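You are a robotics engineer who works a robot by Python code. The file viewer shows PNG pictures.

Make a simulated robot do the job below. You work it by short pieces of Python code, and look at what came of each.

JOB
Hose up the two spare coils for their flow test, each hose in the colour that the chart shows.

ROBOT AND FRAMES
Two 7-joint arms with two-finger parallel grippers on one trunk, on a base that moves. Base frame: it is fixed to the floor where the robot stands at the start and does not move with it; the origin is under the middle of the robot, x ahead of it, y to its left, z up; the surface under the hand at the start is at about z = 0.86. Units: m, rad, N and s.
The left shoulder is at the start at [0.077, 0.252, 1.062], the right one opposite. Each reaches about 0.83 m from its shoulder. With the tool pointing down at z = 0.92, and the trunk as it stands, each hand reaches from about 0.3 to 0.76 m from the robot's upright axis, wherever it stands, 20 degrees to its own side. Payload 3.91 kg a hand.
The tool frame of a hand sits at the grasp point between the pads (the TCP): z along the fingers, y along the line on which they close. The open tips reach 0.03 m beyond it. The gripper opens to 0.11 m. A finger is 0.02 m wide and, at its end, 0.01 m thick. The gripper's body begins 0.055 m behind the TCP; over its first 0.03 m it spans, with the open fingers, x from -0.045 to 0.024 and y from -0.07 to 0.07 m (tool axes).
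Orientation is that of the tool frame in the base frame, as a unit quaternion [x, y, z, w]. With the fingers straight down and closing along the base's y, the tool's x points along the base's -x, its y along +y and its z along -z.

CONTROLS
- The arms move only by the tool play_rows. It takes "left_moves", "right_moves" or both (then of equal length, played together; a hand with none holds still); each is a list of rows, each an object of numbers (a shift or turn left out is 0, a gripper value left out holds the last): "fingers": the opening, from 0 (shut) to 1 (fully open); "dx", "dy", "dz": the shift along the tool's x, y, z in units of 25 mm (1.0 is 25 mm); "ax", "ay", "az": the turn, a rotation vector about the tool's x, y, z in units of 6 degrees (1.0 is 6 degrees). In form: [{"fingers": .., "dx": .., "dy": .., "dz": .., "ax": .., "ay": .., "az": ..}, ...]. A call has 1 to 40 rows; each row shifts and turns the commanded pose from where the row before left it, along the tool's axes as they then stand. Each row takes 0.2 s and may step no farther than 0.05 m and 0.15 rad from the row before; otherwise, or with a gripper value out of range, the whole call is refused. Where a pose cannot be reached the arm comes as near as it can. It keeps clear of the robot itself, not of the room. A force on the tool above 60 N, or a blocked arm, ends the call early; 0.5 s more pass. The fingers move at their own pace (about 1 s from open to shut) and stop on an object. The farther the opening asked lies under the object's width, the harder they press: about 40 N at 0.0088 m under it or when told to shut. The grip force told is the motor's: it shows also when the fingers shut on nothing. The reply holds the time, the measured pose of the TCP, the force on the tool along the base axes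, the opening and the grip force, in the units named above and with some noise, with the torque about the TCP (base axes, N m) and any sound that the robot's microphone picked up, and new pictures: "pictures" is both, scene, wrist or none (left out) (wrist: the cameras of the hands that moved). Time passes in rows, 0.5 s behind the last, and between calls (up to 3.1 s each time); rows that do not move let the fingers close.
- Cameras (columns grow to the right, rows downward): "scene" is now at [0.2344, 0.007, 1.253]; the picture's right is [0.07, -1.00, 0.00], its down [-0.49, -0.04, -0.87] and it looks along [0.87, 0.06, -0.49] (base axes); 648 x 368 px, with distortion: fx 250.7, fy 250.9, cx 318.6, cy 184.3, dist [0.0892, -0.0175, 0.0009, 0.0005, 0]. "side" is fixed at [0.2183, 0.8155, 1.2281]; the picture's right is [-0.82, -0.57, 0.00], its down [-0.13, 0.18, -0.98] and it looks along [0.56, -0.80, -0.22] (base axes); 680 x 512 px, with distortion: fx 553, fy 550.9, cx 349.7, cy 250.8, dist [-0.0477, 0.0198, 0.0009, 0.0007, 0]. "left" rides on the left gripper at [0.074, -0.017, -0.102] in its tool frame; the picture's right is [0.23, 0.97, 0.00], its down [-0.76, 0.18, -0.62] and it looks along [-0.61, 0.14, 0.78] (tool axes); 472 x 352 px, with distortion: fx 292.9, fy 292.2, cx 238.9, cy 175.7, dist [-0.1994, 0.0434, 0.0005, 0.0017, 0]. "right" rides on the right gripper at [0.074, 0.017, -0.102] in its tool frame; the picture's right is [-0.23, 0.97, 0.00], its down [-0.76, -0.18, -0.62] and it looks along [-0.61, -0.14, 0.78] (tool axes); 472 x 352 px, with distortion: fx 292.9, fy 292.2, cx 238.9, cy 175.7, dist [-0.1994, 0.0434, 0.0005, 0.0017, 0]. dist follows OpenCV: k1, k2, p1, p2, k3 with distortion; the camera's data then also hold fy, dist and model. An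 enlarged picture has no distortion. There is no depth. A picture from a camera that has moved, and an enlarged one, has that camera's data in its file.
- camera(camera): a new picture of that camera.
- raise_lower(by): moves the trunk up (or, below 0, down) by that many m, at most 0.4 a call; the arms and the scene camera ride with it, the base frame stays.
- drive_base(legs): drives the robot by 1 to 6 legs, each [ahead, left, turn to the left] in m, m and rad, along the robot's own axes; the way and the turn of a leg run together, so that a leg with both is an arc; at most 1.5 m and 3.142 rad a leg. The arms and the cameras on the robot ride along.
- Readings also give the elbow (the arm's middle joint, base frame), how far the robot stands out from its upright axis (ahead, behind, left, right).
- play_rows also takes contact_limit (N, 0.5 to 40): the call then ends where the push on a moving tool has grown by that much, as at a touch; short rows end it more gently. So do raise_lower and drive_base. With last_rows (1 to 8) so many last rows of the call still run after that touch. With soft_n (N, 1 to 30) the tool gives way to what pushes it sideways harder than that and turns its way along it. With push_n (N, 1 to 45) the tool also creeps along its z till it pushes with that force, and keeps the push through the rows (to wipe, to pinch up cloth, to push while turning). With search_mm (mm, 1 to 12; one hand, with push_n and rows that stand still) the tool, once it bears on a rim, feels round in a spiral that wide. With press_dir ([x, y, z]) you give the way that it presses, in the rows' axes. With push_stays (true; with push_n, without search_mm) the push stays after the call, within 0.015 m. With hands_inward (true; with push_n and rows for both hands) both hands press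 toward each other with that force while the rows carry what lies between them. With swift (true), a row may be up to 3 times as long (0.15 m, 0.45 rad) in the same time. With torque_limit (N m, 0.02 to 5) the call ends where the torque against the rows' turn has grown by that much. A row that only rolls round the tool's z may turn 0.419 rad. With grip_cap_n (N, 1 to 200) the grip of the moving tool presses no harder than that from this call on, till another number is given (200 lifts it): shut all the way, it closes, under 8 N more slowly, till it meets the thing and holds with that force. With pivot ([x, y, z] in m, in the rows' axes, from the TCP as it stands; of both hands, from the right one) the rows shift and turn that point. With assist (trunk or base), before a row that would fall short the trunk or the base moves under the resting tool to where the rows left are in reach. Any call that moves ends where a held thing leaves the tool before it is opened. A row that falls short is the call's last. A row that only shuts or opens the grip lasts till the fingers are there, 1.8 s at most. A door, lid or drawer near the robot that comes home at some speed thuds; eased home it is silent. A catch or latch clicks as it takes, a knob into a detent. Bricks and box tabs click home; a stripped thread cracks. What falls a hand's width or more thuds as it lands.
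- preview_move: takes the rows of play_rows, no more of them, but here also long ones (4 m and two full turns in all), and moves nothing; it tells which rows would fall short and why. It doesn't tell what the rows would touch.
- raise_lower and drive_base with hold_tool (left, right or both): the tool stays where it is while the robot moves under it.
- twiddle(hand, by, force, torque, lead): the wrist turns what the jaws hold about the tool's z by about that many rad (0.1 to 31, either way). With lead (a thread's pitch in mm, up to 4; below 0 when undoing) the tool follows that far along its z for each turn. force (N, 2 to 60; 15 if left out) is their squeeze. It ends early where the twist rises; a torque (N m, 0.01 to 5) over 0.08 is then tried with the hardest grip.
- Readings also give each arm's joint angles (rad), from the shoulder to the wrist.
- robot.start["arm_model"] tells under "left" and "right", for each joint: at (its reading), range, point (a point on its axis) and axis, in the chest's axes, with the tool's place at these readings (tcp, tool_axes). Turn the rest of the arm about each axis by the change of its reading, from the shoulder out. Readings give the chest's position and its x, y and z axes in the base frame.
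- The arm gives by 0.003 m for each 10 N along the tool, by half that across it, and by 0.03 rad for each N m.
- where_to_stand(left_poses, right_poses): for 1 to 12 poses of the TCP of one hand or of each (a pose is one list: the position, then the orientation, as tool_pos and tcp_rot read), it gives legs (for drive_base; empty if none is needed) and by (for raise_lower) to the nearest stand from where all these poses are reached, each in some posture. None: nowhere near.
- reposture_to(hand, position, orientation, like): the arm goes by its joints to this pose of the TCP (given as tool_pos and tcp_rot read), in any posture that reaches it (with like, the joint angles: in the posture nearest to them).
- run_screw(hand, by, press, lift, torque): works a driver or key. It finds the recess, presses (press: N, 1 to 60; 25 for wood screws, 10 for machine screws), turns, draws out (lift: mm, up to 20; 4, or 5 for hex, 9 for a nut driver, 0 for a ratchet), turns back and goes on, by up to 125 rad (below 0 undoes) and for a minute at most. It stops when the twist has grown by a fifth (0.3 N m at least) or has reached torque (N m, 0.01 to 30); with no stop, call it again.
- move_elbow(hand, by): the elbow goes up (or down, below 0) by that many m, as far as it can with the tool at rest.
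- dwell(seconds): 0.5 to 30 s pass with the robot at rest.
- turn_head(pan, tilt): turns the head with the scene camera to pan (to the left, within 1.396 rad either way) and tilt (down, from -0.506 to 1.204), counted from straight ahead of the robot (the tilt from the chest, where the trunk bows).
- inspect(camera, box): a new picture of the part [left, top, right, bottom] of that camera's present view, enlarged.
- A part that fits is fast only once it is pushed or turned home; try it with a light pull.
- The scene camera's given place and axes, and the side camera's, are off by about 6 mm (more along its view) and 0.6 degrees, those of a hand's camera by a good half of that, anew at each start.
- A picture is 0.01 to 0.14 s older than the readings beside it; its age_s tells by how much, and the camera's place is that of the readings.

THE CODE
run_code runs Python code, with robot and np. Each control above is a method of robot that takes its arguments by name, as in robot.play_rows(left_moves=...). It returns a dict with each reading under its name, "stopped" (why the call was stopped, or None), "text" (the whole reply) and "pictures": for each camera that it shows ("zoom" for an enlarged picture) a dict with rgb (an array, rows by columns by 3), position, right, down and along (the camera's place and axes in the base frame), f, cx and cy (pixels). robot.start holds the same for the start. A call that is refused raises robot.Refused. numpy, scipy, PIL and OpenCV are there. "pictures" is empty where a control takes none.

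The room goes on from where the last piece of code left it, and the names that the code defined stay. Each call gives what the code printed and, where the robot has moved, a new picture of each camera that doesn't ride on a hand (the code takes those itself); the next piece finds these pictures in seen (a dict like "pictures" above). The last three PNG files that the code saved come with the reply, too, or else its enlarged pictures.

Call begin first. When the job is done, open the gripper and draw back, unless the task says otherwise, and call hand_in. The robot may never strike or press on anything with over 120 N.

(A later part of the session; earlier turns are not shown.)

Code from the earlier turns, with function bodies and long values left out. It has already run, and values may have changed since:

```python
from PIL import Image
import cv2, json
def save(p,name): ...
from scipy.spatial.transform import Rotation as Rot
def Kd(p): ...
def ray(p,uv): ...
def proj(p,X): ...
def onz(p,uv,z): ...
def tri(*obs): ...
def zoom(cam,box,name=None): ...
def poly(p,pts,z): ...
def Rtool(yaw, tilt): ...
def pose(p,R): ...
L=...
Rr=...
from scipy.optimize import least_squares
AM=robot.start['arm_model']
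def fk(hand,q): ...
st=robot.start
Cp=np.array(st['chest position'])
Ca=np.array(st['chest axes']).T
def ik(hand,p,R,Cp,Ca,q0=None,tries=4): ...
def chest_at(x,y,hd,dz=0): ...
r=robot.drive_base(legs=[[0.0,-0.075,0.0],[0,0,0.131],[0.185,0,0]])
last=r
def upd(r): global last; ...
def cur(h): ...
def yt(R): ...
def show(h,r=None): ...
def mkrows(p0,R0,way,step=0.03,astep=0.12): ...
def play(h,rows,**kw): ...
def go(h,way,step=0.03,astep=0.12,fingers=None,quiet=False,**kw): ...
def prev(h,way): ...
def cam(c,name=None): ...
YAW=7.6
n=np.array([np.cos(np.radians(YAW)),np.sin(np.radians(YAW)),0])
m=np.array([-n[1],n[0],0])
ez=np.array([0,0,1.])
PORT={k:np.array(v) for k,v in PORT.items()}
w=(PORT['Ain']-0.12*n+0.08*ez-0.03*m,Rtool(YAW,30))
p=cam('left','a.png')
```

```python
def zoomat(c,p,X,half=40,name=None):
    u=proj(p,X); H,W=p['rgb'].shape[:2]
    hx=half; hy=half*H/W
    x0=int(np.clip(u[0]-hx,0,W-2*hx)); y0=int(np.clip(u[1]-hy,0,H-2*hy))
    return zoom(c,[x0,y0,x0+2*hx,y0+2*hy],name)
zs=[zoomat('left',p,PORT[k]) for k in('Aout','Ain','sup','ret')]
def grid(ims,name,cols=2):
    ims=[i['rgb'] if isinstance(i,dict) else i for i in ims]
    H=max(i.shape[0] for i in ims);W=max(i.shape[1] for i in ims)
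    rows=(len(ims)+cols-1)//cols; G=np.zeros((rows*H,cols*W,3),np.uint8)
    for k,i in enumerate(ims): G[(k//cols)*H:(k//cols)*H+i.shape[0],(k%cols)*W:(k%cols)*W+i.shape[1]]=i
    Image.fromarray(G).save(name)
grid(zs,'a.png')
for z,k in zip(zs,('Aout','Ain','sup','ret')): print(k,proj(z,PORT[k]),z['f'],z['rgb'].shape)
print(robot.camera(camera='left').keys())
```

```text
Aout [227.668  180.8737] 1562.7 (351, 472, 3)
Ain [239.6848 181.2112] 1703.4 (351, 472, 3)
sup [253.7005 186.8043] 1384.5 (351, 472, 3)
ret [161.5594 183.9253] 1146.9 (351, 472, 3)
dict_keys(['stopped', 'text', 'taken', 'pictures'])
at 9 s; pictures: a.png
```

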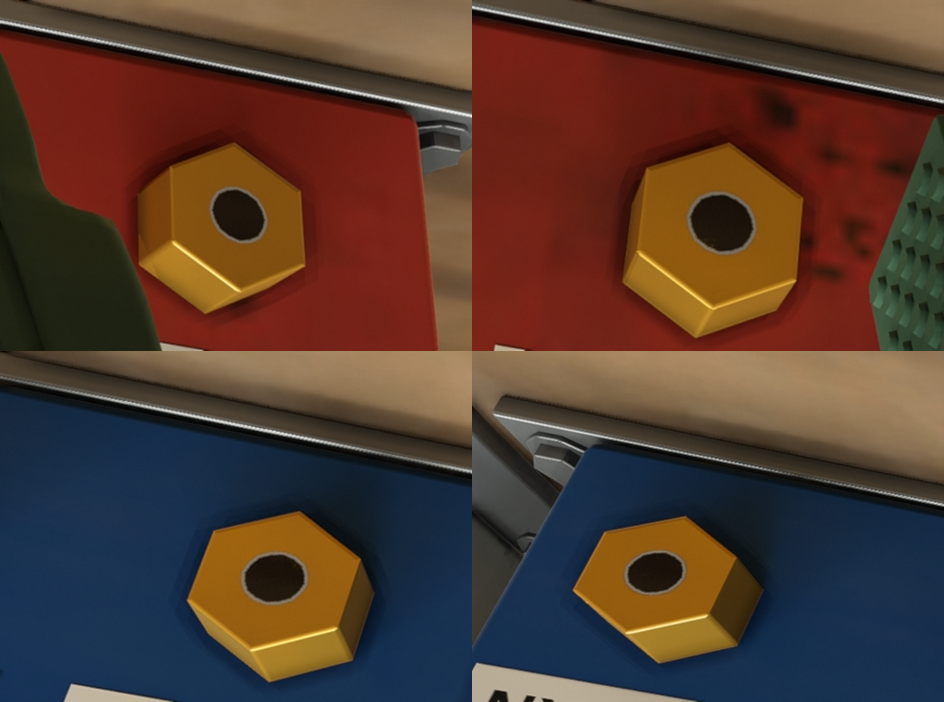

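```python
from scipy import ndimage as ndi
def hole(z,X):
    u=proj(z,X); im=z['rgb']; hsv=cv2.cvtColor(cv2.GaussianBlur(im,(0,0),1),cv2.COLOR_RGB2HSV)
    br=(hsv[...,0]>10)&(hsv[...,0]<32)&(hsv[...,1]>150)&(hsv[...,2]>75)
    lab,N=ndi.label(ndi.binary_fill_holes(br)&~br)
    dist=np.linalg.norm(X-z['position']); dp=0.0105*z['f']/dist; best=None
    for i in range(1,N+1):
        mk=ndi.binary_fill_holes(lab==i);A=mk.sum()
        if A<0.25*dp*dp or A>1.9*dp*dp: continue
        c=max(cv2.findContours(mk.astype(np.uint8),cv2.RETR_EXTERNAL,cv2.CHAIN_APPROX_NONE)[0],key=len)
        e=cv2.fitEllipse(c); Ae=np.pi*(e[1][0]+1)*(e[1][1]+1)/4
        if abs(A/Ae-1)>0.05: continue
        d=np.linalg.norm(np.array(e[0])-u)
        if d<1.5*dp and(best is None or d<best[0]): best=(d,np.array(e[0]),e[1])
    return None if best is None else best[1]
OBS={'left':[],'right':[]}
def look_ports(h,keys):
    p=cam(h); out=[]
    for k in keys:
        u=proj(p,PORT[k])
        if (PORT[k]-p['position'])@p['along']<0.03 or not(15<u[0]<457 and 15<u[1]<337): continue
        z=zoomat(h,p,PORT[k]); c=hole(z,PORT[k])
        if c is not None:
            OBS[h].append((k,{a:b for a,b in z.items() if a!='rgb'},c)); out.append(k)
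    return out
KL=('Aout','Ain','sup','ret','Fout','Fin')
print(look_ports('left',KL))
for off,yaw,tilt in [((-0.09,0.06,0.06),YAW,30),((-0.07,-0.02,0.05),YAW-15,25),((-0.06,-0.13,0.04),YAW,30),((-0.12,-0.19,0.10),YAW+20,20),((-0.07,-0.2,0.05),YAW-10,35),((-0.16,-0.08,0.12),YAW-15,15)]:
    go('left',(PORT['Ain']+off[0]*n+off[1]*m+off[2]*ez,Rtool(yaw,tilt)),fingers=0.7)
    robot.dwell(seconds=0.5)
    print(look_ports('left',KL))
```

```text
['Aout', 'Ain', 'sup', 'ret']
left t 10.3 p [0.7582, 0.3685, 0.9587] ytr (7.37, 30.08, 0.04) F [0.2, -0.2, 0.2] T [0.0, -0.01, -0.01] w 0.0766 0.1 q [2.386, 0.988, -1.751, 1.696, -1.78, 1.194, -2.379] stop None
    ["left joints allow a turn about the tool's z of: [0.524, -5.411]"]
    err [ 0.0008 -0.0007 -0.0023] [ 0.05 -0.07 -0.23]
['Aout']
left t 11.9 p [0.7895, 0.2937, 0.9525] ytr (-7.26, 25.11, 0.09) F [-0.6, 0.2, -0.6] T [0.01, 0.0, 0.01] w 0.0766 0.0 q [2.334, 0.798, -1.702, 1.559, -1.648, 1.204, -2.608] stop None
    ["left joints allow a turn about the tool's z of: [0.349, -5.585]"]
    err [0.0017 0.0012 0.0015] [ 0.08 -0.12  0.14]
['Aout', 'Ain', 'sup', 'ret']
left t 13.6 p [0.8118, 0.1831, 0.9423] ytr (7.82, 29.85, -0.07) F [-0.8, -0.8, 0.3] T [0.01, -0.01, 0.02] w 0.0766 0.1 q [2.347, 0.522, -1.756, 1.557, -1.845, 1.237, -2.032] stop None
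    ["left joints allow a turn about the tool's z of: [0.873, -5.585]"]
    err [-0.0004 -0.0017  0.0013] [-0.09  0.14  0.22]
['Ain', 'sup', 'ret']
left t 15.3 p [0.7601, 0.1167, 1.0012] ytr (27.7, 20.11, -0.22) F [-0.2, 0.9, 0.7] T [-0.01, 0.06, -0.01] w 0.0766 0.1 q [2.454, 0.342, -1.677, 1.508, -1.62, 1.567, -1.641] stop None
    ["left joints allow a turn about the tool's z of: [1.222, -4.712]"]
    err [-0.0006 -0.0007  0.0002] [-0.14 -0.2   0.1 ]
['sup']
left t 17.1 p [0.8096, 0.1144, 0.9502] ytr (-2.68, 34.92, -0.12) F [0.0, -0.3, 0.2] T [-0.02, 0.02, 0.02] w 0.0766 0.1 q [2.34, 0.436, -1.744, 1.6, -1.92, 1.161, -2.042] stop None
    ["left joints allow a turn about the tool's z of: [1.047, -5.76]"]
    err [-0.002   0.0003 -0.0008] [-0.11  0.09 -0.28]
['ret', 'Fout']
left t 19.2 p [0.7092, 0.22, 1.0218] ytr (-7.51, 15.2, 0.08) F [-0.1, 0.0, 0.1] T [-0.02, 0.05, -0.05] w 0.0766 0.1 q [2.506, 0.735, -1.66, 1.738, -1.449, 1.492, -2.4] stop None
    ["left joints allow a turn about the tool's z of: [0.524, -5.411]"]
    err [ 0.0027 -0.0011  0.0008] [ 0.05 -0.21 -0.11]
['Aout', 'sup', 'Fout']
at 20 s; pictures: scene, side, 082_zoom.png, 083_zoom.png, 084_zoom.png
```

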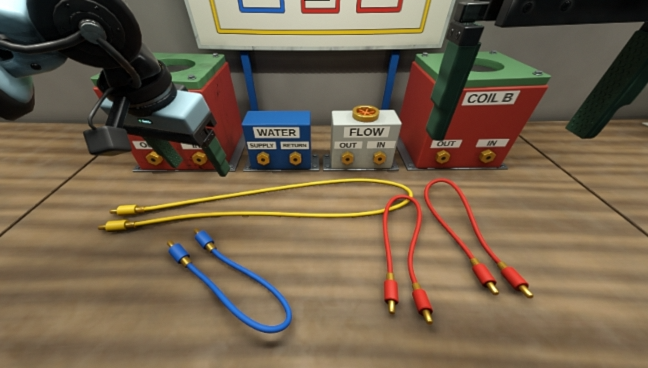

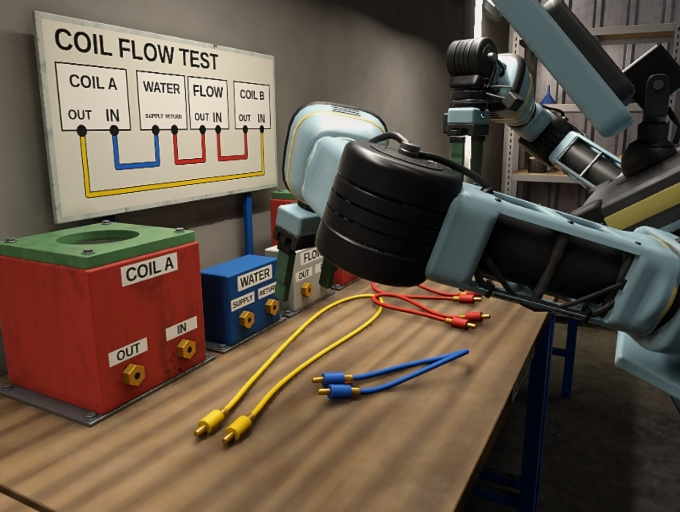

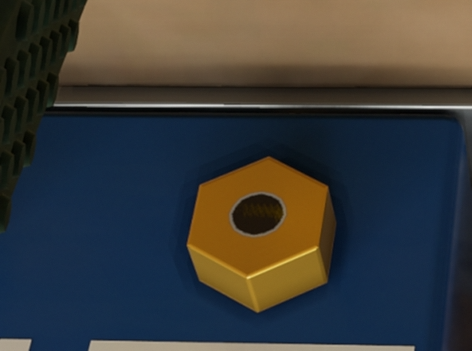

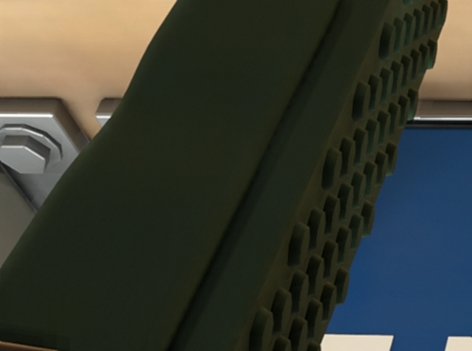

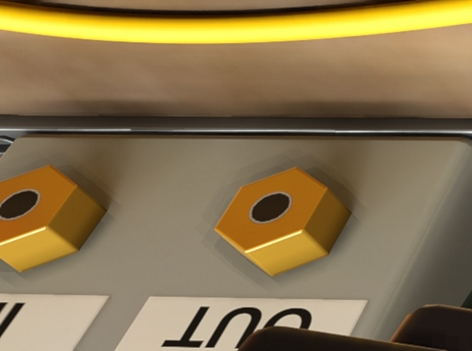

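```python
go('left',(np.array([0.62,0.33,1.08]),Rtool(YAW+20,15)),fingers=0.45)
KR=('sup','ret','Fout','Fin','Bout','Bin')
w=(PORT['Bout']-0.13*n+0.09*ez+0.0*m,Rtool(YAW,30))
prev('right',w)
go('right',w,fingers=0.7); robot.dwell(seconds=0.5); print(look_ports('right',KR))
for off,yaw,tilt in [((-0.09,-0.07,0.06),YAW,30),((-0.07,0.01,0.05),YAW+15,25),((-0.06,0.14,0.045),YAW,30),((-0.12,0.19,0.10),YAW-20,20),((-0.07,0.22,0.05),YAW+10,35),((-0.07,0.32,0.05),YAW+5,30),((-0.16,0.12,0.12),YAW+15,15)]:
    go('right',(PORT['Bout']+off[0]*n+off[1]*m+off[2]*ez,Rtool(yaw,tilt)),fingers=0.7)
    robot.dwell(seconds=0.5)
    print(look_ports('right',KR))
def fixcam(p,x):
    B=np.array([p['right'],p['down'],p['along']]).T
    U,_,Vt=np.linalg.svd(B);B=U@Vt
    q=dict(p); q['position']=np.array(p['position'])+B@x[:3]; B=B@Rot.from_rotvec(x[3:]).as_matrix()
    q['right'],q['down'],q['along']=B.T; return q
KEYS=list(PORT)
def bundle():
    def res(x):
        P=dict(zip(KEYS,x[12:].reshape(-1,3)));o=[]
        for hi,h in enumerate(('left','right')):
            for k,p,c in OBS[h]:
                O,v=ray(fixcam(p,x[6*hi:6*hi+6]),c); d=P[k]-O; o+=list((d-v*(d@v))/0.0004)
        return np.r_[o,x[0:3]/0.003,x[6:9]/0.003,x[3:6]/0.006,x[9:12]/0.006,(x[12:]-x0[12:])/0.02]
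    x0=np.r_[np.zeros(12),np.ravel([PORT[k] for k in KEYS])]
    s=least_squares(res,x0,loss='soft_l1',x_scale=0.001)
    return s
s=bundle(); x=s.x
print(x[:6],x[6:12]); N=len(OBS['left'])+len(OBS['right'])
print(np.linalg.norm(s.fun[:3*N].reshape(-1,3),axis=1).round(1)*0.4)
P=x[12:].reshape(-1,3)
for k,p in zip(KEYS,P): print(k,p,round(p@n,4),round(p@m,4))
```

```text
left t 21.4 p [0.6193, 0.3297, 1.0793] ytr (27.67, 14.94, 0.11) F [0.2, -0.1, -0.2] T [0.03, 0.04, -0.03] w 0.0497 0.0 q [2.691, 1.03, -1.653, 1.92, -1.407, 1.765, -1.915] stop None
    ["left joints allow a turn about the tool's z of: [1.047, -4.887]"]
    err [-0.0007 -0.0003 -0.0007] [0.07 0.11 0.07]
preview: every row is in reach
right t 23.7 p [0.8019, -0.2609, 0.9919] ytr (7.7, 29.96, -0.04) F [0.0, -0.4, -0.1] T [-0.02, -0.02, 0.0] w 0.077 0.0 q [2.278, 0.976, -1.497, 1.873, -1.841, 1.408, -2.232] stop None
    ["right joints allow a turn about the tool's z of: [5.236, -0.698]"]
    err [-0.0016 -0.0024 -0.0007] [-0.05  0.03  0.1 ]
['Fin', 'Bout']
right t 25.2 p [0.8528, -0.3223, 0.9636] ytr (7.7, 29.96, -0.04) F [0.4, -0.5, -1.0] T [0.01, 0.04, -0.01] w 0.077 0.1 q [2.222, 1.018, -1.491, 1.669, -1.831, 1.304, -2.466] stop None
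    ["right joints allow a turn about the tool's z of: [5.585, -0.524]"]
    err [0.0004 0.0003 0.001 ] [-0.05  0.03  0.1 ]
['Bin']
right t 26.9 p [0.8613, -0.2388, 0.9559] ytr (22.19, 24.94, -0.07) F [0.2, -0.6, 0.9] T [-0.05, 0.06, 0.03] w 0.077 0.1 q [2.253, 0.824, -1.538, 1.539, -1.693, 1.302, -2.662] stop None
    ["right joints allow a turn about the tool's z of: [5.76, -0.349]"]
    err [-0.0004  0.0018  0.0033] [-0.08  0.03 -0.41]
['Fin', 'Bout', 'Bin']
right t 28.8 p [0.8563, -0.11, 0.942] ytr (7.85, 29.75, 0.05) F [0.3, 0.0, -0.7] T [-0.01, 0.01, 0.01] w 0.077 0.2 q [2.238, 0.525, -1.576, 1.532, -1.929, 1.342, -2.098] stop None
    ["right joints allow a turn about the tool's z of: [5.585, -0.873]"]
    err [ 0.0019  0.0005 -0.0056] [0.02 0.26 0.25]
['Fin', 'Bout']
right t 30.5 p [0.7869, -0.0692, 1.0051] ytr (-12.44, 20.38, 0.25) F [-0.2, 0.2, 0.0] T [0.0, 0.0, -0.01] w 0.077 0.0 q [2.354, 0.368, -1.506, 1.513, -1.733, 1.691, -1.674] stop None
    ["right joints allow a turn about the tool's z of: [4.712, -1.222]"]
    err [-0.0014 -0.0004  0.0025] [ 0.17 -0.42 -0.04]
['Fin']
right t 32.4 p [0.8324, -0.0328, 0.9517] ytr (17.49, 34.97, 0.04) F [-0.5, 0.5, -0.3] T [0.01, 0.02, 0.01] w 0.077 0.1 q [2.238, 0.412, -1.566, 1.573, -2.0, 1.288, -2.087] stop None
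    ["right joints allow a turn about the tool's z of: [5.585, -0.873]"]
    err [-0.0015 -0.0003 -0.0009] [ 0.02  0.04 -0.11]
['ret', 'Fout']
right t 34.1 p [0.8208, 0.0657, 0.9548] ytr (12.43, 29.64, 0.28) F [0.3, 0.0, -0.2] T [0.02, 0.04, 0.0] w 0.077 0.0 q [2.251, 0.079, -1.552, 1.241, -1.929, 1.389, -2.03] stop None
    ["right joints allow a turn about the tool's z of: [5.411, -0.873]"]
    err [ 0.0001 -0.0009  0.0022] [ 0.19  0.41 -0.17]
['sup', 'ret', 'Fout', 'Fin']
right t 36.6 p [0.7579, -0.1434, 1.0226] ytr (22.83, 15.49, 0.04) F [0.4, -0.4, -0.8] T [0.0, 0.0, 0.01] w 0.077 0.1 q [2.335, 0.658, -1.4, 1.721, -1.566, 1.648, -2.337] stop None
    ["right joints allow a turn about the tool's z of: [5.236, -0.524]"]
    err [-0.      0.0001  0.    ] [ 0.23 -0.44  0.23]
['sup', 'ret', 'Fout', 'Fin', 'Bin']
[-0.0018 -0.001  -0.0057  0.0019  0.0007 -0.0023] [ 0.0014  0.0011 -0.0018  0.0027 -0.0022 -0.0016]
[0.28 0.2  0.36 0.32 0.44 0.76 0.32 0.4  0.44 0.68 0.32 0.32 0.8  0.28 0.08 0.2  0.2  0.4  0.8  0.56 0.2  0.36 0.32 0.36 1.28 0.72 0.8  0.44 0.48
 0.32 0.32 0.32 0.08 0.24 0.16 0.44 0.12 0.28]
Aout [0.8375 0.4201 0.907 ] 0.8857 0.3057
Ain [0.8532 0.322  0.9067] 0.8883 0.2063
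sup [0.8745 0.1761 0.9074] 0.8901 0.0589
ret [0.8854 0.1011 0.9076] 0.891 -0.0169
Fout [ 0.9036 -0.0212  0.9078] 0.8929 -0.1405
Fin [ 0.9138 -0.0962  0.9085] 0.8931 -0.2162
Bout [ 0.9357 -0.2412  0.9083] 0.8956 -0.3629
Bin [ 0.9507 -0.3406  0.9084] 0.8973 -0.4633
at 37 s; pictures: scene, side, 137_zoom.png, 138_zoom.png, 139_zoom.png
```

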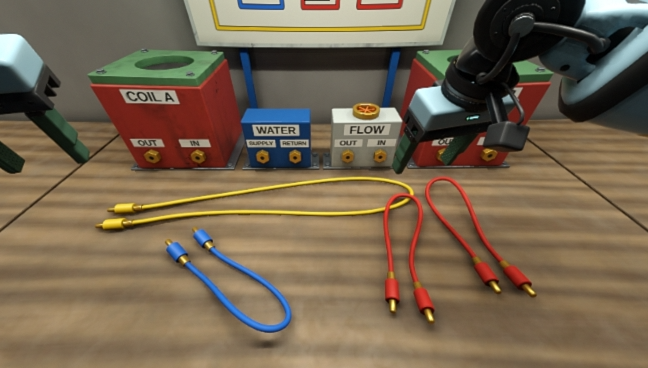

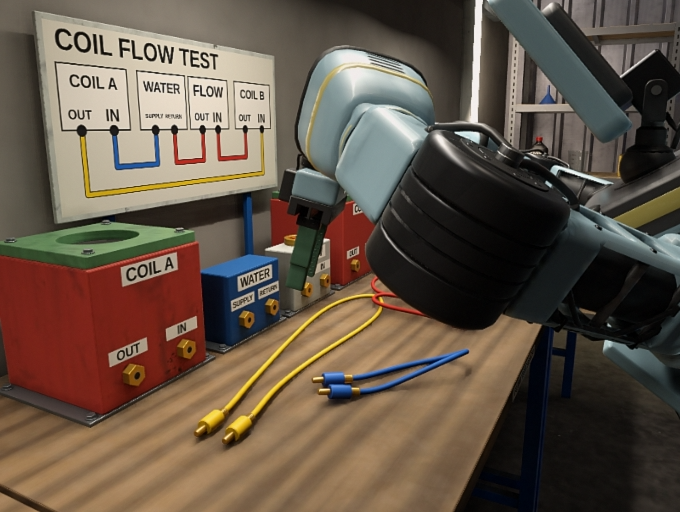

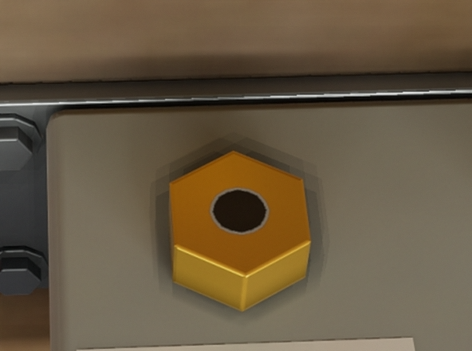

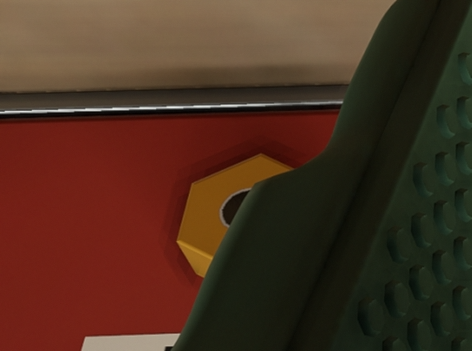

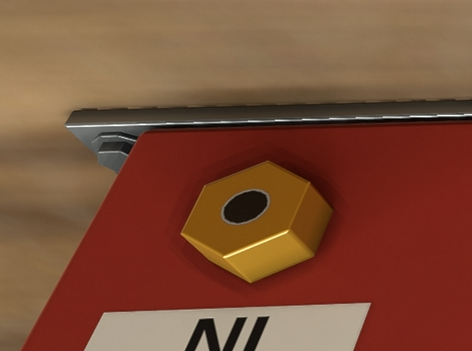

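```python
FIX={'left':x[:6].copy(),'right':x[6:12].copy()}
PORT=dict(zip(KEYS,P.copy()))
YAW=8.45; n=np.array([np.cos(np.radians(YAW)),np.sin(np.radians(YAW)),0]); m=np.array([-n[1],n[0],0])
for k in KEYS: print(k,round(PORT[k]@n,4),round(PORT[k]@m,4),round(PORT[k][2],4))
def dirv(yaw,pitch=0):
    a,b=np.radians([yaw,pitch]); return np.array([np.cos(a)*np.cos(b),np.sin(a)*np.cos(b),np.sin(b)])
def hc(h): return fixcam(cam(h),FIX[h])
def hz(h,p,X,half=50): return fixcam(zoomat(h,p,X,half),FIX[h])
RPARK=(np.array([0.68,-0.36,1.10]),Rtool(YAW-20,15))
go('right',RPARK,fingers=0.45)
c2=np.array([0.629,0.247,0.874]); c1=np.array([0.661,0.219,0.874])
go('left',(c2+[0,0,0.085]-0.01*dirv(56),Rtool(56,30)),fingers=0.6)
robot.dwell(seconds=0.5)
p=hc('left'); save(p,'a.png'); V1=hz('left',p,c2,45); V1b=hz('left',p,c1,45); grid([V1,V1b],'b.png')
```

```text
Aout 0.8901 0.2925 0.907
Ain 0.8913 0.1931 0.9067
sup 0.8909 0.0457 0.9074
ret 0.8906 -0.0301 0.9076
Fout 0.8907 -0.1538 0.9078
Fin 0.8897 -0.2294 0.9085
Bout 0.8901 -0.3761 0.9083
Bin 0.8903 -0.4766 0.9084
right t 39.2 p [0.6814, -0.3592, 1.1006] ytr (-11.4, 15.05, -0.46) F [0.9, 0.2, 0.6] T [-0.01, 0.02, -0.03] w 0.0501 0.1 q [2.536, 1.159, -1.335, 1.934, -1.44, 1.963, -2.032] stop None
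    ["right joints allow a turn about the tool's z of: [5.061, -0.873]"]
    err [0.0014 0.0008 0.0006] [-0.46  0.04  0.15]
left t 41.0 p [0.6228, 0.2395, 0.9573] ytr (56.1, 29.7, -0.2) F [-0.9, 0.7, -0.5] T [-0.04, -0.01, -0.02] w 0.0658 0.1 q [2.531, 0.731, -1.82, 2.161, -1.728, 1.744, -0.927] stop None
    ["left joints allow a turn about the tool's z of: [2.094, -3.84]"]
    err [-0.0006  0.0008 -0.0017] [-0.37  0.    0.1 ]
at 41 s; pictures: scene, side, a.png, b.png
```

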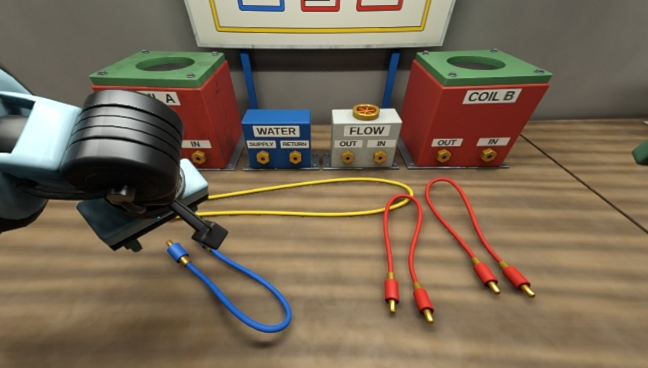

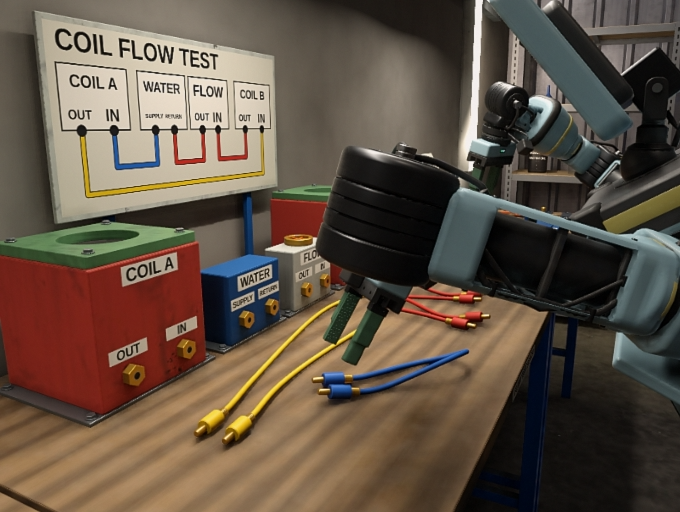

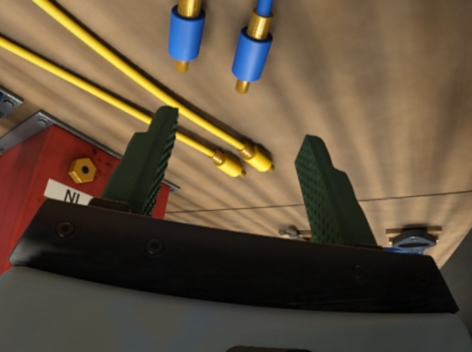

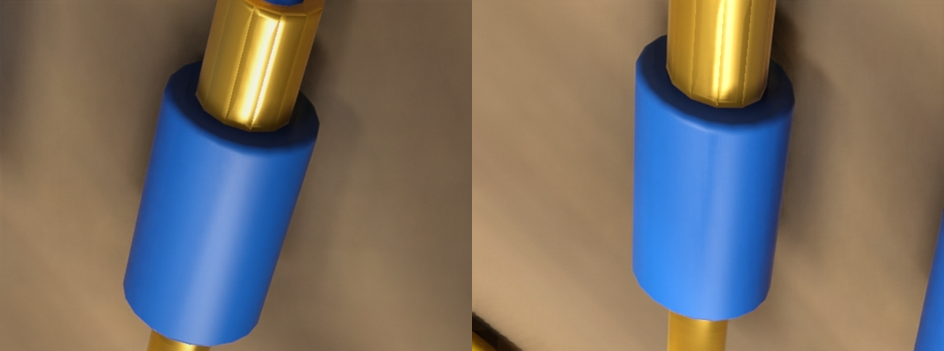

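```python
DIM=dict(Rs=0.010,Ls=0.032,Rt=0.004,Lt=0.018,Rf=0.006,Lf=0.014)
def circ(c,a,r,N=24):
    u=np.cross(a,ez);u/=np.linalg.norm(u);v=np.cross(a,u);t=np.linspace(0,2*np.pi,N,endpoint=False)
    return c+r*(np.outer(np.cos(t),u)+np.outer(np.sin(t),v))
def hulls(z,c,a,D=None):
    D=D or DIM; h=D['Ls']/2; b=0.001
    parts=[[(-h,D['Rs']-b),(-h+b,D['Rs']),(h-b,D['Rs']),(h,D['Rs']-b)],[(h,D['Rt']),(h+D['Lt']-0.002,D['Rt']),(h+D['Lt'],D['Rt']-0.0015)],[(-h,D['Rf']),(-h-D['Lf'],D['Rf'])]]
    out=[]
    for pr in parts:
        U=proj(z,np.vstack([circ(c+s*a,a,r) for s,r in pr]))
        idx=cv2.convexHull(U.astype(np.float32),returnPoints=False)[:,0]; out.append(U[idx])
    return out
def sdist(H,U):
    A=H;B=np.roll(H,-1,0);E=B-A;L2=(E**2).sum(1)+1e-12
    W=U[:,None]-A[None];t=np.clip((W*E).sum(2)/L2,0,1);d=np.linalg.norm(W-t[...,None]*E,axis=2).min(1)
    cr=E[None,:,0]*W[...,1]-E[None,:,1]*W[...,0]
    ins=(cr>=0).all(1)|(cr<=0).all(1)
    return np.where(ins,-d,d)
def masks(im,col):
    hsv=cv2.cvtColor(cv2.GaussianBlur(im,(0,0),0.8),cv2.COLOR_RGB2HSV).astype(int);H,S,V=hsv[...,0],hsv[...,1],hsv[...,2]
    if col=='blue': sl=(H>98)&(H<125)&(S>85)&(V>25)
    elif col=='red': sl=((H<7)|(H>172))&(S>110)&(V>35)
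    else: sl=(H>19)&(H<35)&(S>150)&(V>60)
    br=(H>12)&(H<32)&(S>158)&(V>55)
    fg=(H>35)&(H<95)&(V<130)
    return sl,br,fg
def edges(z,col):
    sl,br,fg=masks(z['rgb'],col)
    mk=ndi.binary_opening(ndi.binary_fill_holes(ndi.binary_closing(sl|br,iterations=2)),iterations=1)
    fg=ndi.binary_dilation(ndi.binary_opening(fg,iterations=2),iterations=4)
    cs=cv2.findContours(mk.astype(np.uint8),cv2.RETR_LIST,cv2.CHAIN_APPROX_NONE)[0]
    U=np.vstack([c[:,0] for c in cs if len(c)>40]); Hh,W=mk.shape
    U=U[(U[:,0]>4)&(U[:,0]<W-5)&(U[:,1]>4)&(U[:,1]<Hh-5)]; U=U[~fg[U[:,1],U[:,0]]]
    return U[::3].astype(float)
def fitplug(views,col,c,yaw,pitch=0,dims=False,prior=None,gates=(6,3,1.5,0.8),name=None,zprior=None):
    Es=[edges(z,col) for z in views]; keys=list(DIM)
    x=np.r_[c,yaw,pitch,[DIM[k] for k in keys] if dims else []]
    def rs(x,Es):
        D=dict(zip(keys,x[5:])) if dims else DIM; a=dirv(x[3],x[4]); o=[]
        for z,U in zip(views,Es):
            if len(U)==0: o.append(np.zeros(0)); continue
            d=np.min([sdist(H,U) for H in hulls(z,x[:3],a,D)],0)+0.5
            o.append(d*np.dot(x[:3]-z['position'],z['along'])/z['f']*1000)
        return o
    for g in gates:
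        In=[U[np.abs(d)<g] for U,d in zip(Es,rs(x,Es))]
        def f(x):
            o=np.concatenate(rs(x,In))
            if prior is not None: o=np.r_[o,prior(x)]
            return o
        s=least_squares(f,x,loss='soft_l1',f_scale=max(0.15,g/6),x_scale=np.r_[[0.001]*3,2,2,[0.001]*(len(x)-5)],diff_step=None,max_nfev=40);x=s.x
    rr=rs(x,In)
    print('fit',x[:3].round(4),'yaw %.1f pitch %.1f'%(x[3],x[4]),x[5:],[(len(d),round(float(np.sqrt(np.mean(d**2))),2) if len(d) else None) for d in rr])
    if name:
        ims=[]
        for z,U in zip(views,In):
            im=z['rgb'].copy()
            for H in hulls(z,x[:3],dirv(x[3],x[4]),dict(zip(keys,x[5:])) if dims else DIM): cv2.polylines(im,[np.round(H).astype(np.int32)],True,(0,255,0),1)
            for u in U.astype(int): im[u[1]-1:u[1]+1,u[0]-1:u[0]+1]=(255,0,255)
            ims.append(im)
        grid(ims,name,cols=2 if len(ims)>1 else 1)
    return x
p=hc('left'); V1=hz('left',p,c2,75)
go('left',(c2+[0,0,0.085]+0.045*dirv(56),Rtool(56,0)),fingers=0.8); robot.dwell(seconds=0.5)
p=hc('left'); V2=hz('left',p,c2,75); V2b=hz('left',p,c1,75)
go('left',(c2+[0,0,0.08]+0.02*dirv(-10),Rtool(0,8)),fingers=0.8); robot.dwell(seconds=0.5)
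p=hc('left'); V3=hz('left',p,c2,75); V3b=hz('left',p,c1,75)
xb2=fitplug([V1,V2,V3],'blue',c2+[0,0,0.002],56,8,dims=True,name='a.png')
```

```text
left t 42.9 p [0.6536, 0.2846, 0.9613] ytr (56.1, -0.05, -0.1) F [-0.3, 0.8, 0.4] T [0.01, -0.02, -0.02] w 0.0876 0.1 q [2.429, 0.892, -1.695, 1.798, -1.367, 1.632, -1.395] stop None
    ["left joints allow a turn about the tool's z of: [1.571, -4.538]"]
    err [-0.0006  0.0003  0.0023] [-0.1  -0.05  0.1 ]
left t 45.6 p [0.6501, 0.2433, 0.9531] ytr (-0.11, 7.91, 0.01) F [-0.3, 0.7, 0.1] T [-0.02, -0.05, 0.01] w 0.0876 0.0 q [2.41, 0.874, -1.662, 1.951, -1.477, 1.536, -2.204] stop None
    ["left joints allow a turn about the tool's z of: [0.698, -5.236]"]
    err [ 0.0014 -0.0002 -0.0009] [ 0.01  0.09 -0.11]
fit [0.6328 0.2502 0.8706] yaw 57.2 pitch 11.7 [0.0101 0.0306 0.0045 0.0164 0.0062 0.0212] [(139, 0.32), (201, 0.13), (179, 0.19)]
at 46 s; pictures: scene, side, a.png
```

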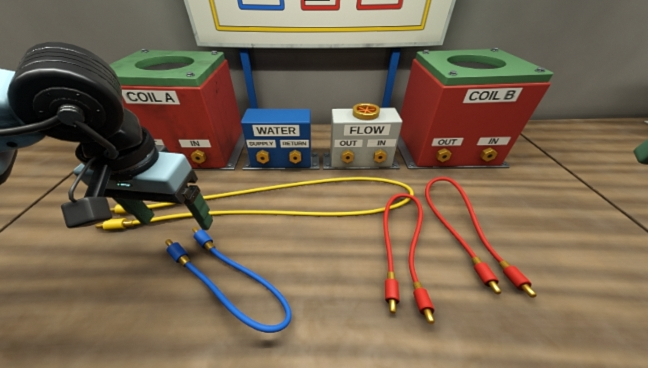

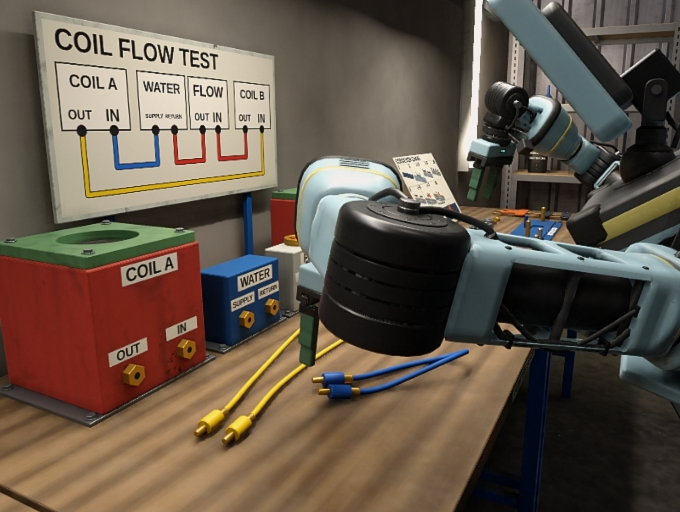

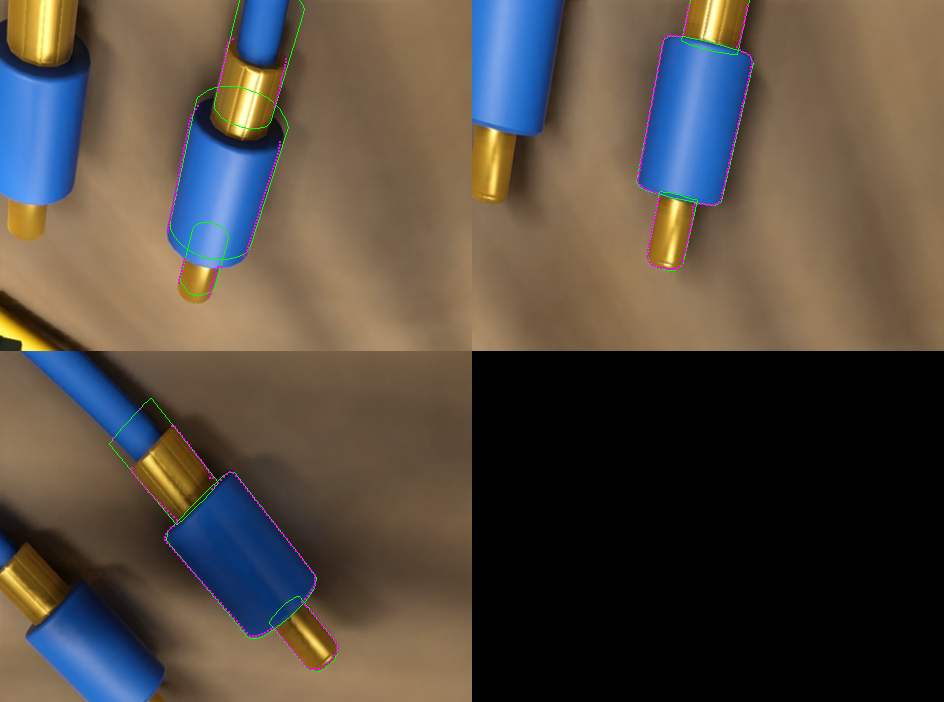

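```python
xb2=fitplug([V1,V2,V3],'blue',xb2[:3]+[0,0,0.003],57,10,dims=True,name='a.png',prior=lambda x:[(x[10]-0.014)*1e5],gates=(3,3,2,1.2))
xb1=fitplug([V1,V2b,V3b],'blue',c1+[0.003,0.003,0],56,8,dims=True,name='b.png',prior=lambda x:[(x[10]-0.014)*1e5],gates=(5,3,2,1.2))
```

```text
fit [0.6328 0.2501 0.8706] yaw 57.2 pitch 12.2 [0.0101 0.0308 0.0045 0.0163 0.0062 0.014 ] [(163, 0.5), (204, 0.19), (183, 0.24)]
fit [0.6653 0.222  0.8702] yaw 55.6 pitch 9.2 [0.01   0.0304 0.0046 0.0162 0.0061 0.014 ] [(95, 0.54), (150, 0.14), (163, 0.34)]
at 46 s; pictures: a.png, b.png
```

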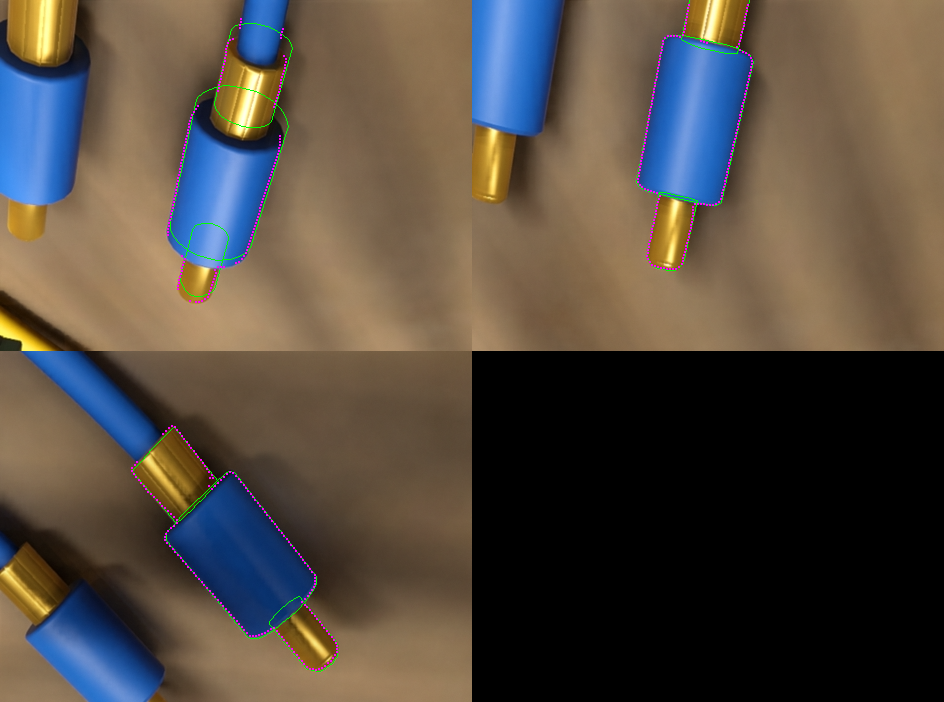

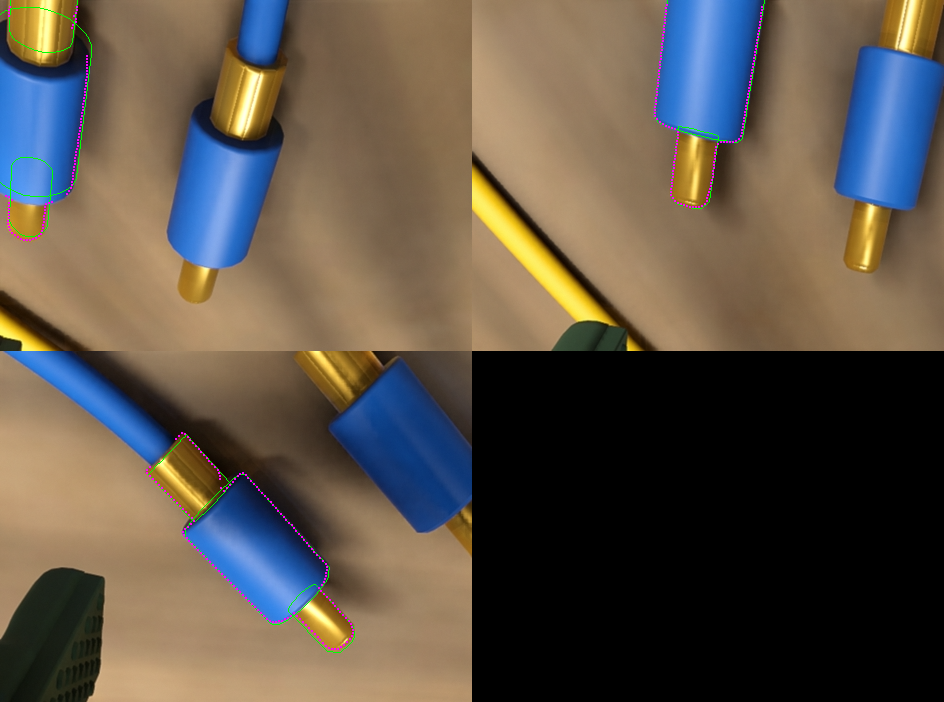

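```python
DIM.update(Rs=0.010,Ls=0.0304,Rt=0.0043,Lt=0.0163,Rf=0.0061,Lf=0.014)
def fine(h,p,R,tol=0.0004,N=3,**kw):
    for i in range(N):
        q,Q=cur(h)
        if np.linalg.norm(q-p)<tol and (Q*R.inv()).magnitude()<0.006: break
        r=go(h,(p,R),quiet=True,**kw)
        if r['stopped']: break
    q,Q=cur(h); show(h); print('    err',(q-p).round(4),np.degrees((Q*R.inv()).as_rotvec()).round(2))
def grip(h,f,**kw):
    r=play(h,[dict(fingers=f),{},{}],**kw); show(h); return r
c=xb2[:3]+[0,0,0.001]; Rg=Rtool(57,37)
pg=c-Rg.apply([0,0,0.023])-0.0015*dirv(57)
print(pg)
go('left',(pg+[0,0,0.06],Rg),fingers=0.30)
fine('left',pg+[0,0,0.028],Rg)
p=hc('left'); save(p,'a.png'); z=hz('left',p,c,90); 
xx=fitplug([z],'blue',c,57,12,name='b.png',prior=lambda x:[(x[2]-c[2])*2000,(x[4]-12)])
pp,RR=cur('left'); print(RR.inv().apply(xx[:3]-pp))
```

```text
[0.6244 0.2373 0.89  ]
left t 48.5 p [0.6231, 0.238, 0.9516] ytr (57.44, 37.43, 0.11) F [0.8, 0.0, -0.3] T [-0.01, 0.01, 0.02] w 0.0329 0.1 q [2.532, 0.665, -1.869, 2.192, -1.815, 1.812, -0.826] stop None
    ["left joints allow a turn about the tool's z of: [2.094, -3.84]"]
    err [-0.0013  0.0007  0.0016] [ 0.42 -0.14  0.44]
left t 50.4 p [0.625, 0.2382, 0.9172] ytr (56.89, 37.15, -0.24) F [-0.3, -0.1, 0.8] T [0.0, -0.01, -0.05] w 0.0329 0.1 q [2.466, 0.665, -1.906, 2.201, -1.895, 1.775, -0.794] stop None
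    ["left joints allow a turn about the tool's z of: [2.269, -3.84]"]
    err [ 0.0006  0.0009 -0.0008] [ 0.   -0.28 -0.11]
fit [0.6326 0.254  0.8719] yaw 56.9 pitch 12.6 [] [(143, 0.23)]
[0.0135 0.0025 0.0466]
at 50 s; pictures: scene, side, a.png, b.png
```

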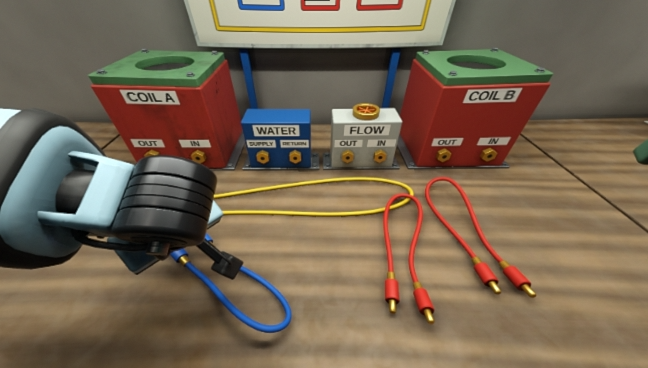

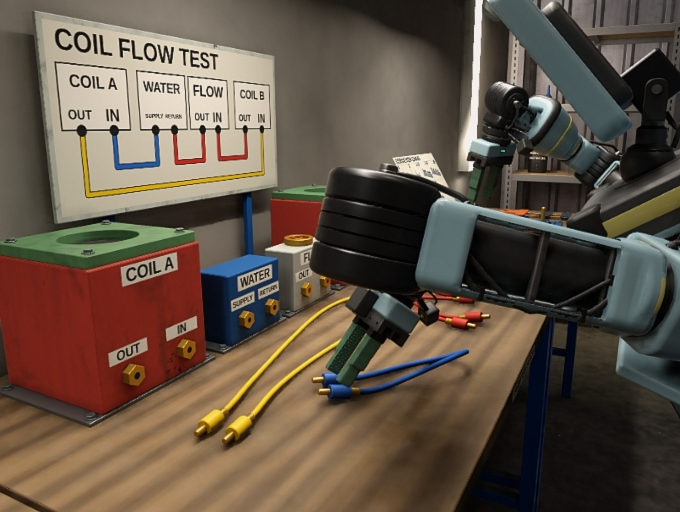

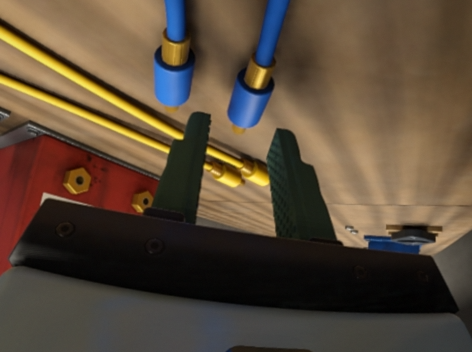

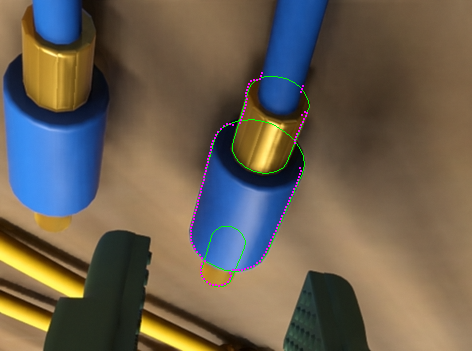

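```python
def plugres(z,U,x):
    d=np.min([sdist(H,U) for H in hulls(z,x[:3],dirv(x[3],x[4]))],0)+0.5
    return d*np.dot(x[:3]-z['position'],z['along'])/z['f']*1000
# per-view inliers from own single-view fits
PV=[]
for zz,x0_,idn in [(V1,xb2,0),(V2,xb2,0),(V3,xb2,0),(z,xb2,0),(V1,xb1,1),(V2b,xb1,1),(V3b,xb1,1)]:
    xs=fitplug([zz],'blue',x0_[:3],x0_[3],x0_[4],prior=lambda x:[(x[2]-0.872)*500,(x[4]-x0_[4])*0.5,(x[3]-x0_[3])*0.3],gates=(4,2.5,1.5,0.8))
    U=edges(zz,'blue'); U=U[np.abs(plugres(zz,U,xs))<0.6][::3]; PV.append((zz,U,idn))
def unfix(p,x):
    B=np.array([p['right'],p['down'],p['along']]).T@Rot.from_rotvec(x[3:]).as_matrix().T
    q=dict(p); q['position']=p['position']-B@x[:3]; q['right'],q['down'],q['along']=B.T; return q
PVr=[(unfix(a,FIX['left']),b,c_) for a,b,c_ in PV]
def res(x):
    P=dict(zip(KEYS,x[12:36].reshape(-1,3)));o=[]
    for hi,h in enumerate(('left','right')):
        for k,p,c in OBS[h]:
            O,v=ray(fixcam(p,x[6*hi:6*hi+6]),c); d=P[k]-O; o+=list((d-v*(d@v))/0.0004)
    for zz,U,i in PVr: o+=list(plugres(fixcam(zz,x[:6]),U,x[36+5*i:41+5*i])/0.4*np.sqrt(6/len(U)))
    Pa=x[12:36].reshape(-1,3)
    return np.r_[o,x[0:3]/0.003,x[6:9]/0.003,x[3:6]/0.006,x[9:12]/0.006,(Pa[:,2]-Pa[:,2].mean())/0.0003]
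x0=np.r_[FIX['left'],FIX['right'],np.ravel([PORT[k] for k in KEYS]),xb2[:5],xb1[:5]]
s=least_squares(res,x0,x_scale=np.r_[[0.001]*36,[0.001]*3,1,1,[0.001]*3,1,1],max_nfev=30); x=s.x
print(np.sum(res(x0)**2),np.sum(s.fun**2)); print(x[:6],x[6:12]); print(x[36:])
for k,p in zip(KEYS,x[12:36].reshape(-1,3)): print(k,p,round(p@n,4),round(p@m,4))
print(np.linalg.norm(s.fun[:3*N].reshape(-1,3),axis=1).round(1)*0.4)
for zz,U,i in PVr: print(np.sqrt(np.mean(plugres(fixcam(zz,x[:6]),U,x[36+5*i:41+5*i])**2)).round(2))
```

```text
fit [0.634  0.2515 0.872 ] yaw 56.9 pitch 12.1 [] [(187, 0.16)]
fit [0.6326 0.2495 0.8734] yaw 57.3 pitch 9.5 [] [(206, 0.17)]
fit [0.6317 0.2497 0.8729] yaw 57.5 pitch 12.7 [] [(183, 0.22)]
fit [0.6323 0.2534 0.8722] yaw 56.8 pitch 12.7 [] [(141, 0.25)]
fit [0.6684 0.2255 0.8691] yaw 54.6 pitch 6.5 [] [(112, 0.26)]
fit [0.6649 0.2218 0.8718] yaw 55.2 pitch 8.4 [] [(150, 0.19)]
fit [0.664  0.2216 0.8717] yaw 55.3 pitch 7.7 [] [(156, 0.17)]
398.67263702873765 176.36885113676504
[-0.0013  0.     -0.0063  0.0008  0.0024  0.0018] [ 0.0022  0.0017 -0.0017  0.0035 -0.0011 -0.0009]
[ 0.6314  0.2505  0.8755 56.8127  9.9657  0.6643  0.2229  0.8733 54.9861  7.3526]
Aout [0.8381 0.4218 0.9085] 0.891 0.2941
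Ain [0.8527 0.3229 0.9085] 0.8909 0.1941
sup [0.8745 0.1771 0.9083] 0.891 0.0467
ret [0.8852 0.1021 0.9084] 0.8906 -0.0291
Fout [ 0.9035 -0.0201  0.9084] 0.8907 -0.1527
Fin [ 0.9142 -0.095   0.9088] 0.8903 -0.2283
Bout [ 0.9361 -0.2402  0.9085] 0.8907 -0.3751
Bin [ 0.9511 -0.3396  0.9085] 0.8909 -0.4756
[0.2  0.44 0.64 0.64 0.24 0.64 0.36 0.48 0.36 0.8  0.4  0.36 0.56 0.4  0.08 0.56 0.44 0.48 0.84 0.68 0.36 0.52 0.32 0.32 1.04 0.64 1.16 0.52 0.52
 0.12 0.32 0.24 0.28 0.44 0.24 0.48 0.28 0.48]
0.81
0.43
0.24
1.22
0.52
0.27
0.24
at 50 s; pictures: none, as the robot has not moved
```

```python
FIX={'left':x[:6].copy(),'right':x[6:12].copy()}; PORT=dict(zip(KEYS,x[12:36].reshape(-1,3).copy()))
p=hc('left'); z=hz('left',p,c,90)
xx=fitplug([z],'blue',c,57,11,prior=lambda x:[(x[2]-0.8735)*2000,(x[4]-11)])
c=xx[:3]; Rg=Rtool(56.8,37); pg=c-Rg.apply([0,0,0.023])-0.001*dirv(57); print(pg)
go('left',(np.r_[pg[:2],0.902],Rg),step=0.01)
r=go('left',(np.r_[pg[:2],0.884],Rg),step=0.002,contact_limit=3)
p=hc('left'); save(p,'a.png'); z=hz('left',p,c,90); save(z,'b.png'); zoom('side',[290,340,400,420],'c.png')
```

```text
fit [0.6312 0.2536 0.8735] yaw 56.9 pitch 12.3 [] [(139, 0.2)]
[0.6231 0.2411 0.8919]
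left t 51.2 p [0.6223, 0.2404, 0.9026] ytr (56.79, 36.78, 0.13) F [0.4, 0.3, -0.2] T [0.01, 0.0, -0.04] w 0.0329 0.0 q [2.438, 0.665, -1.941, 2.201, -1.927, 1.749, -0.782] stop None
    ["left joints allow a turn about the tool's z of: [2.269, -3.84]"]
    err [-0.0008 -0.0007  0.0006] [-0.11  0.23 -0.01]
left t 53.6 p [0.6231, 0.2406, 0.8904] ytr (56.7, 36.79, 0.16) F [-0.5, 1.0, 1.1] T [0.0, 0.07, -0.02] w 0.0328 0.0 q [2.412, 0.661, -1.955, 2.197, -1.958, 1.738, -0.768] stop stopped in row 9 (left hand): the force on the tool changed by as much as was asked; the commanded pose now lies on the row's line, as far along as the tool got
    ["left joints allow a turn about the tool's z of: [2.269, -3.84]", "stopped in row 9 (left hand): the force on the tool changed by as much as was asked; the commanded pose now lies on the row's line, as far along as the tool got"]
    err [ 0.     -0.0005  0.0064] [-0.08  0.25 -0.1 ]
at 54 s; pictures: scene, side, a.png, b.png, c.png
```

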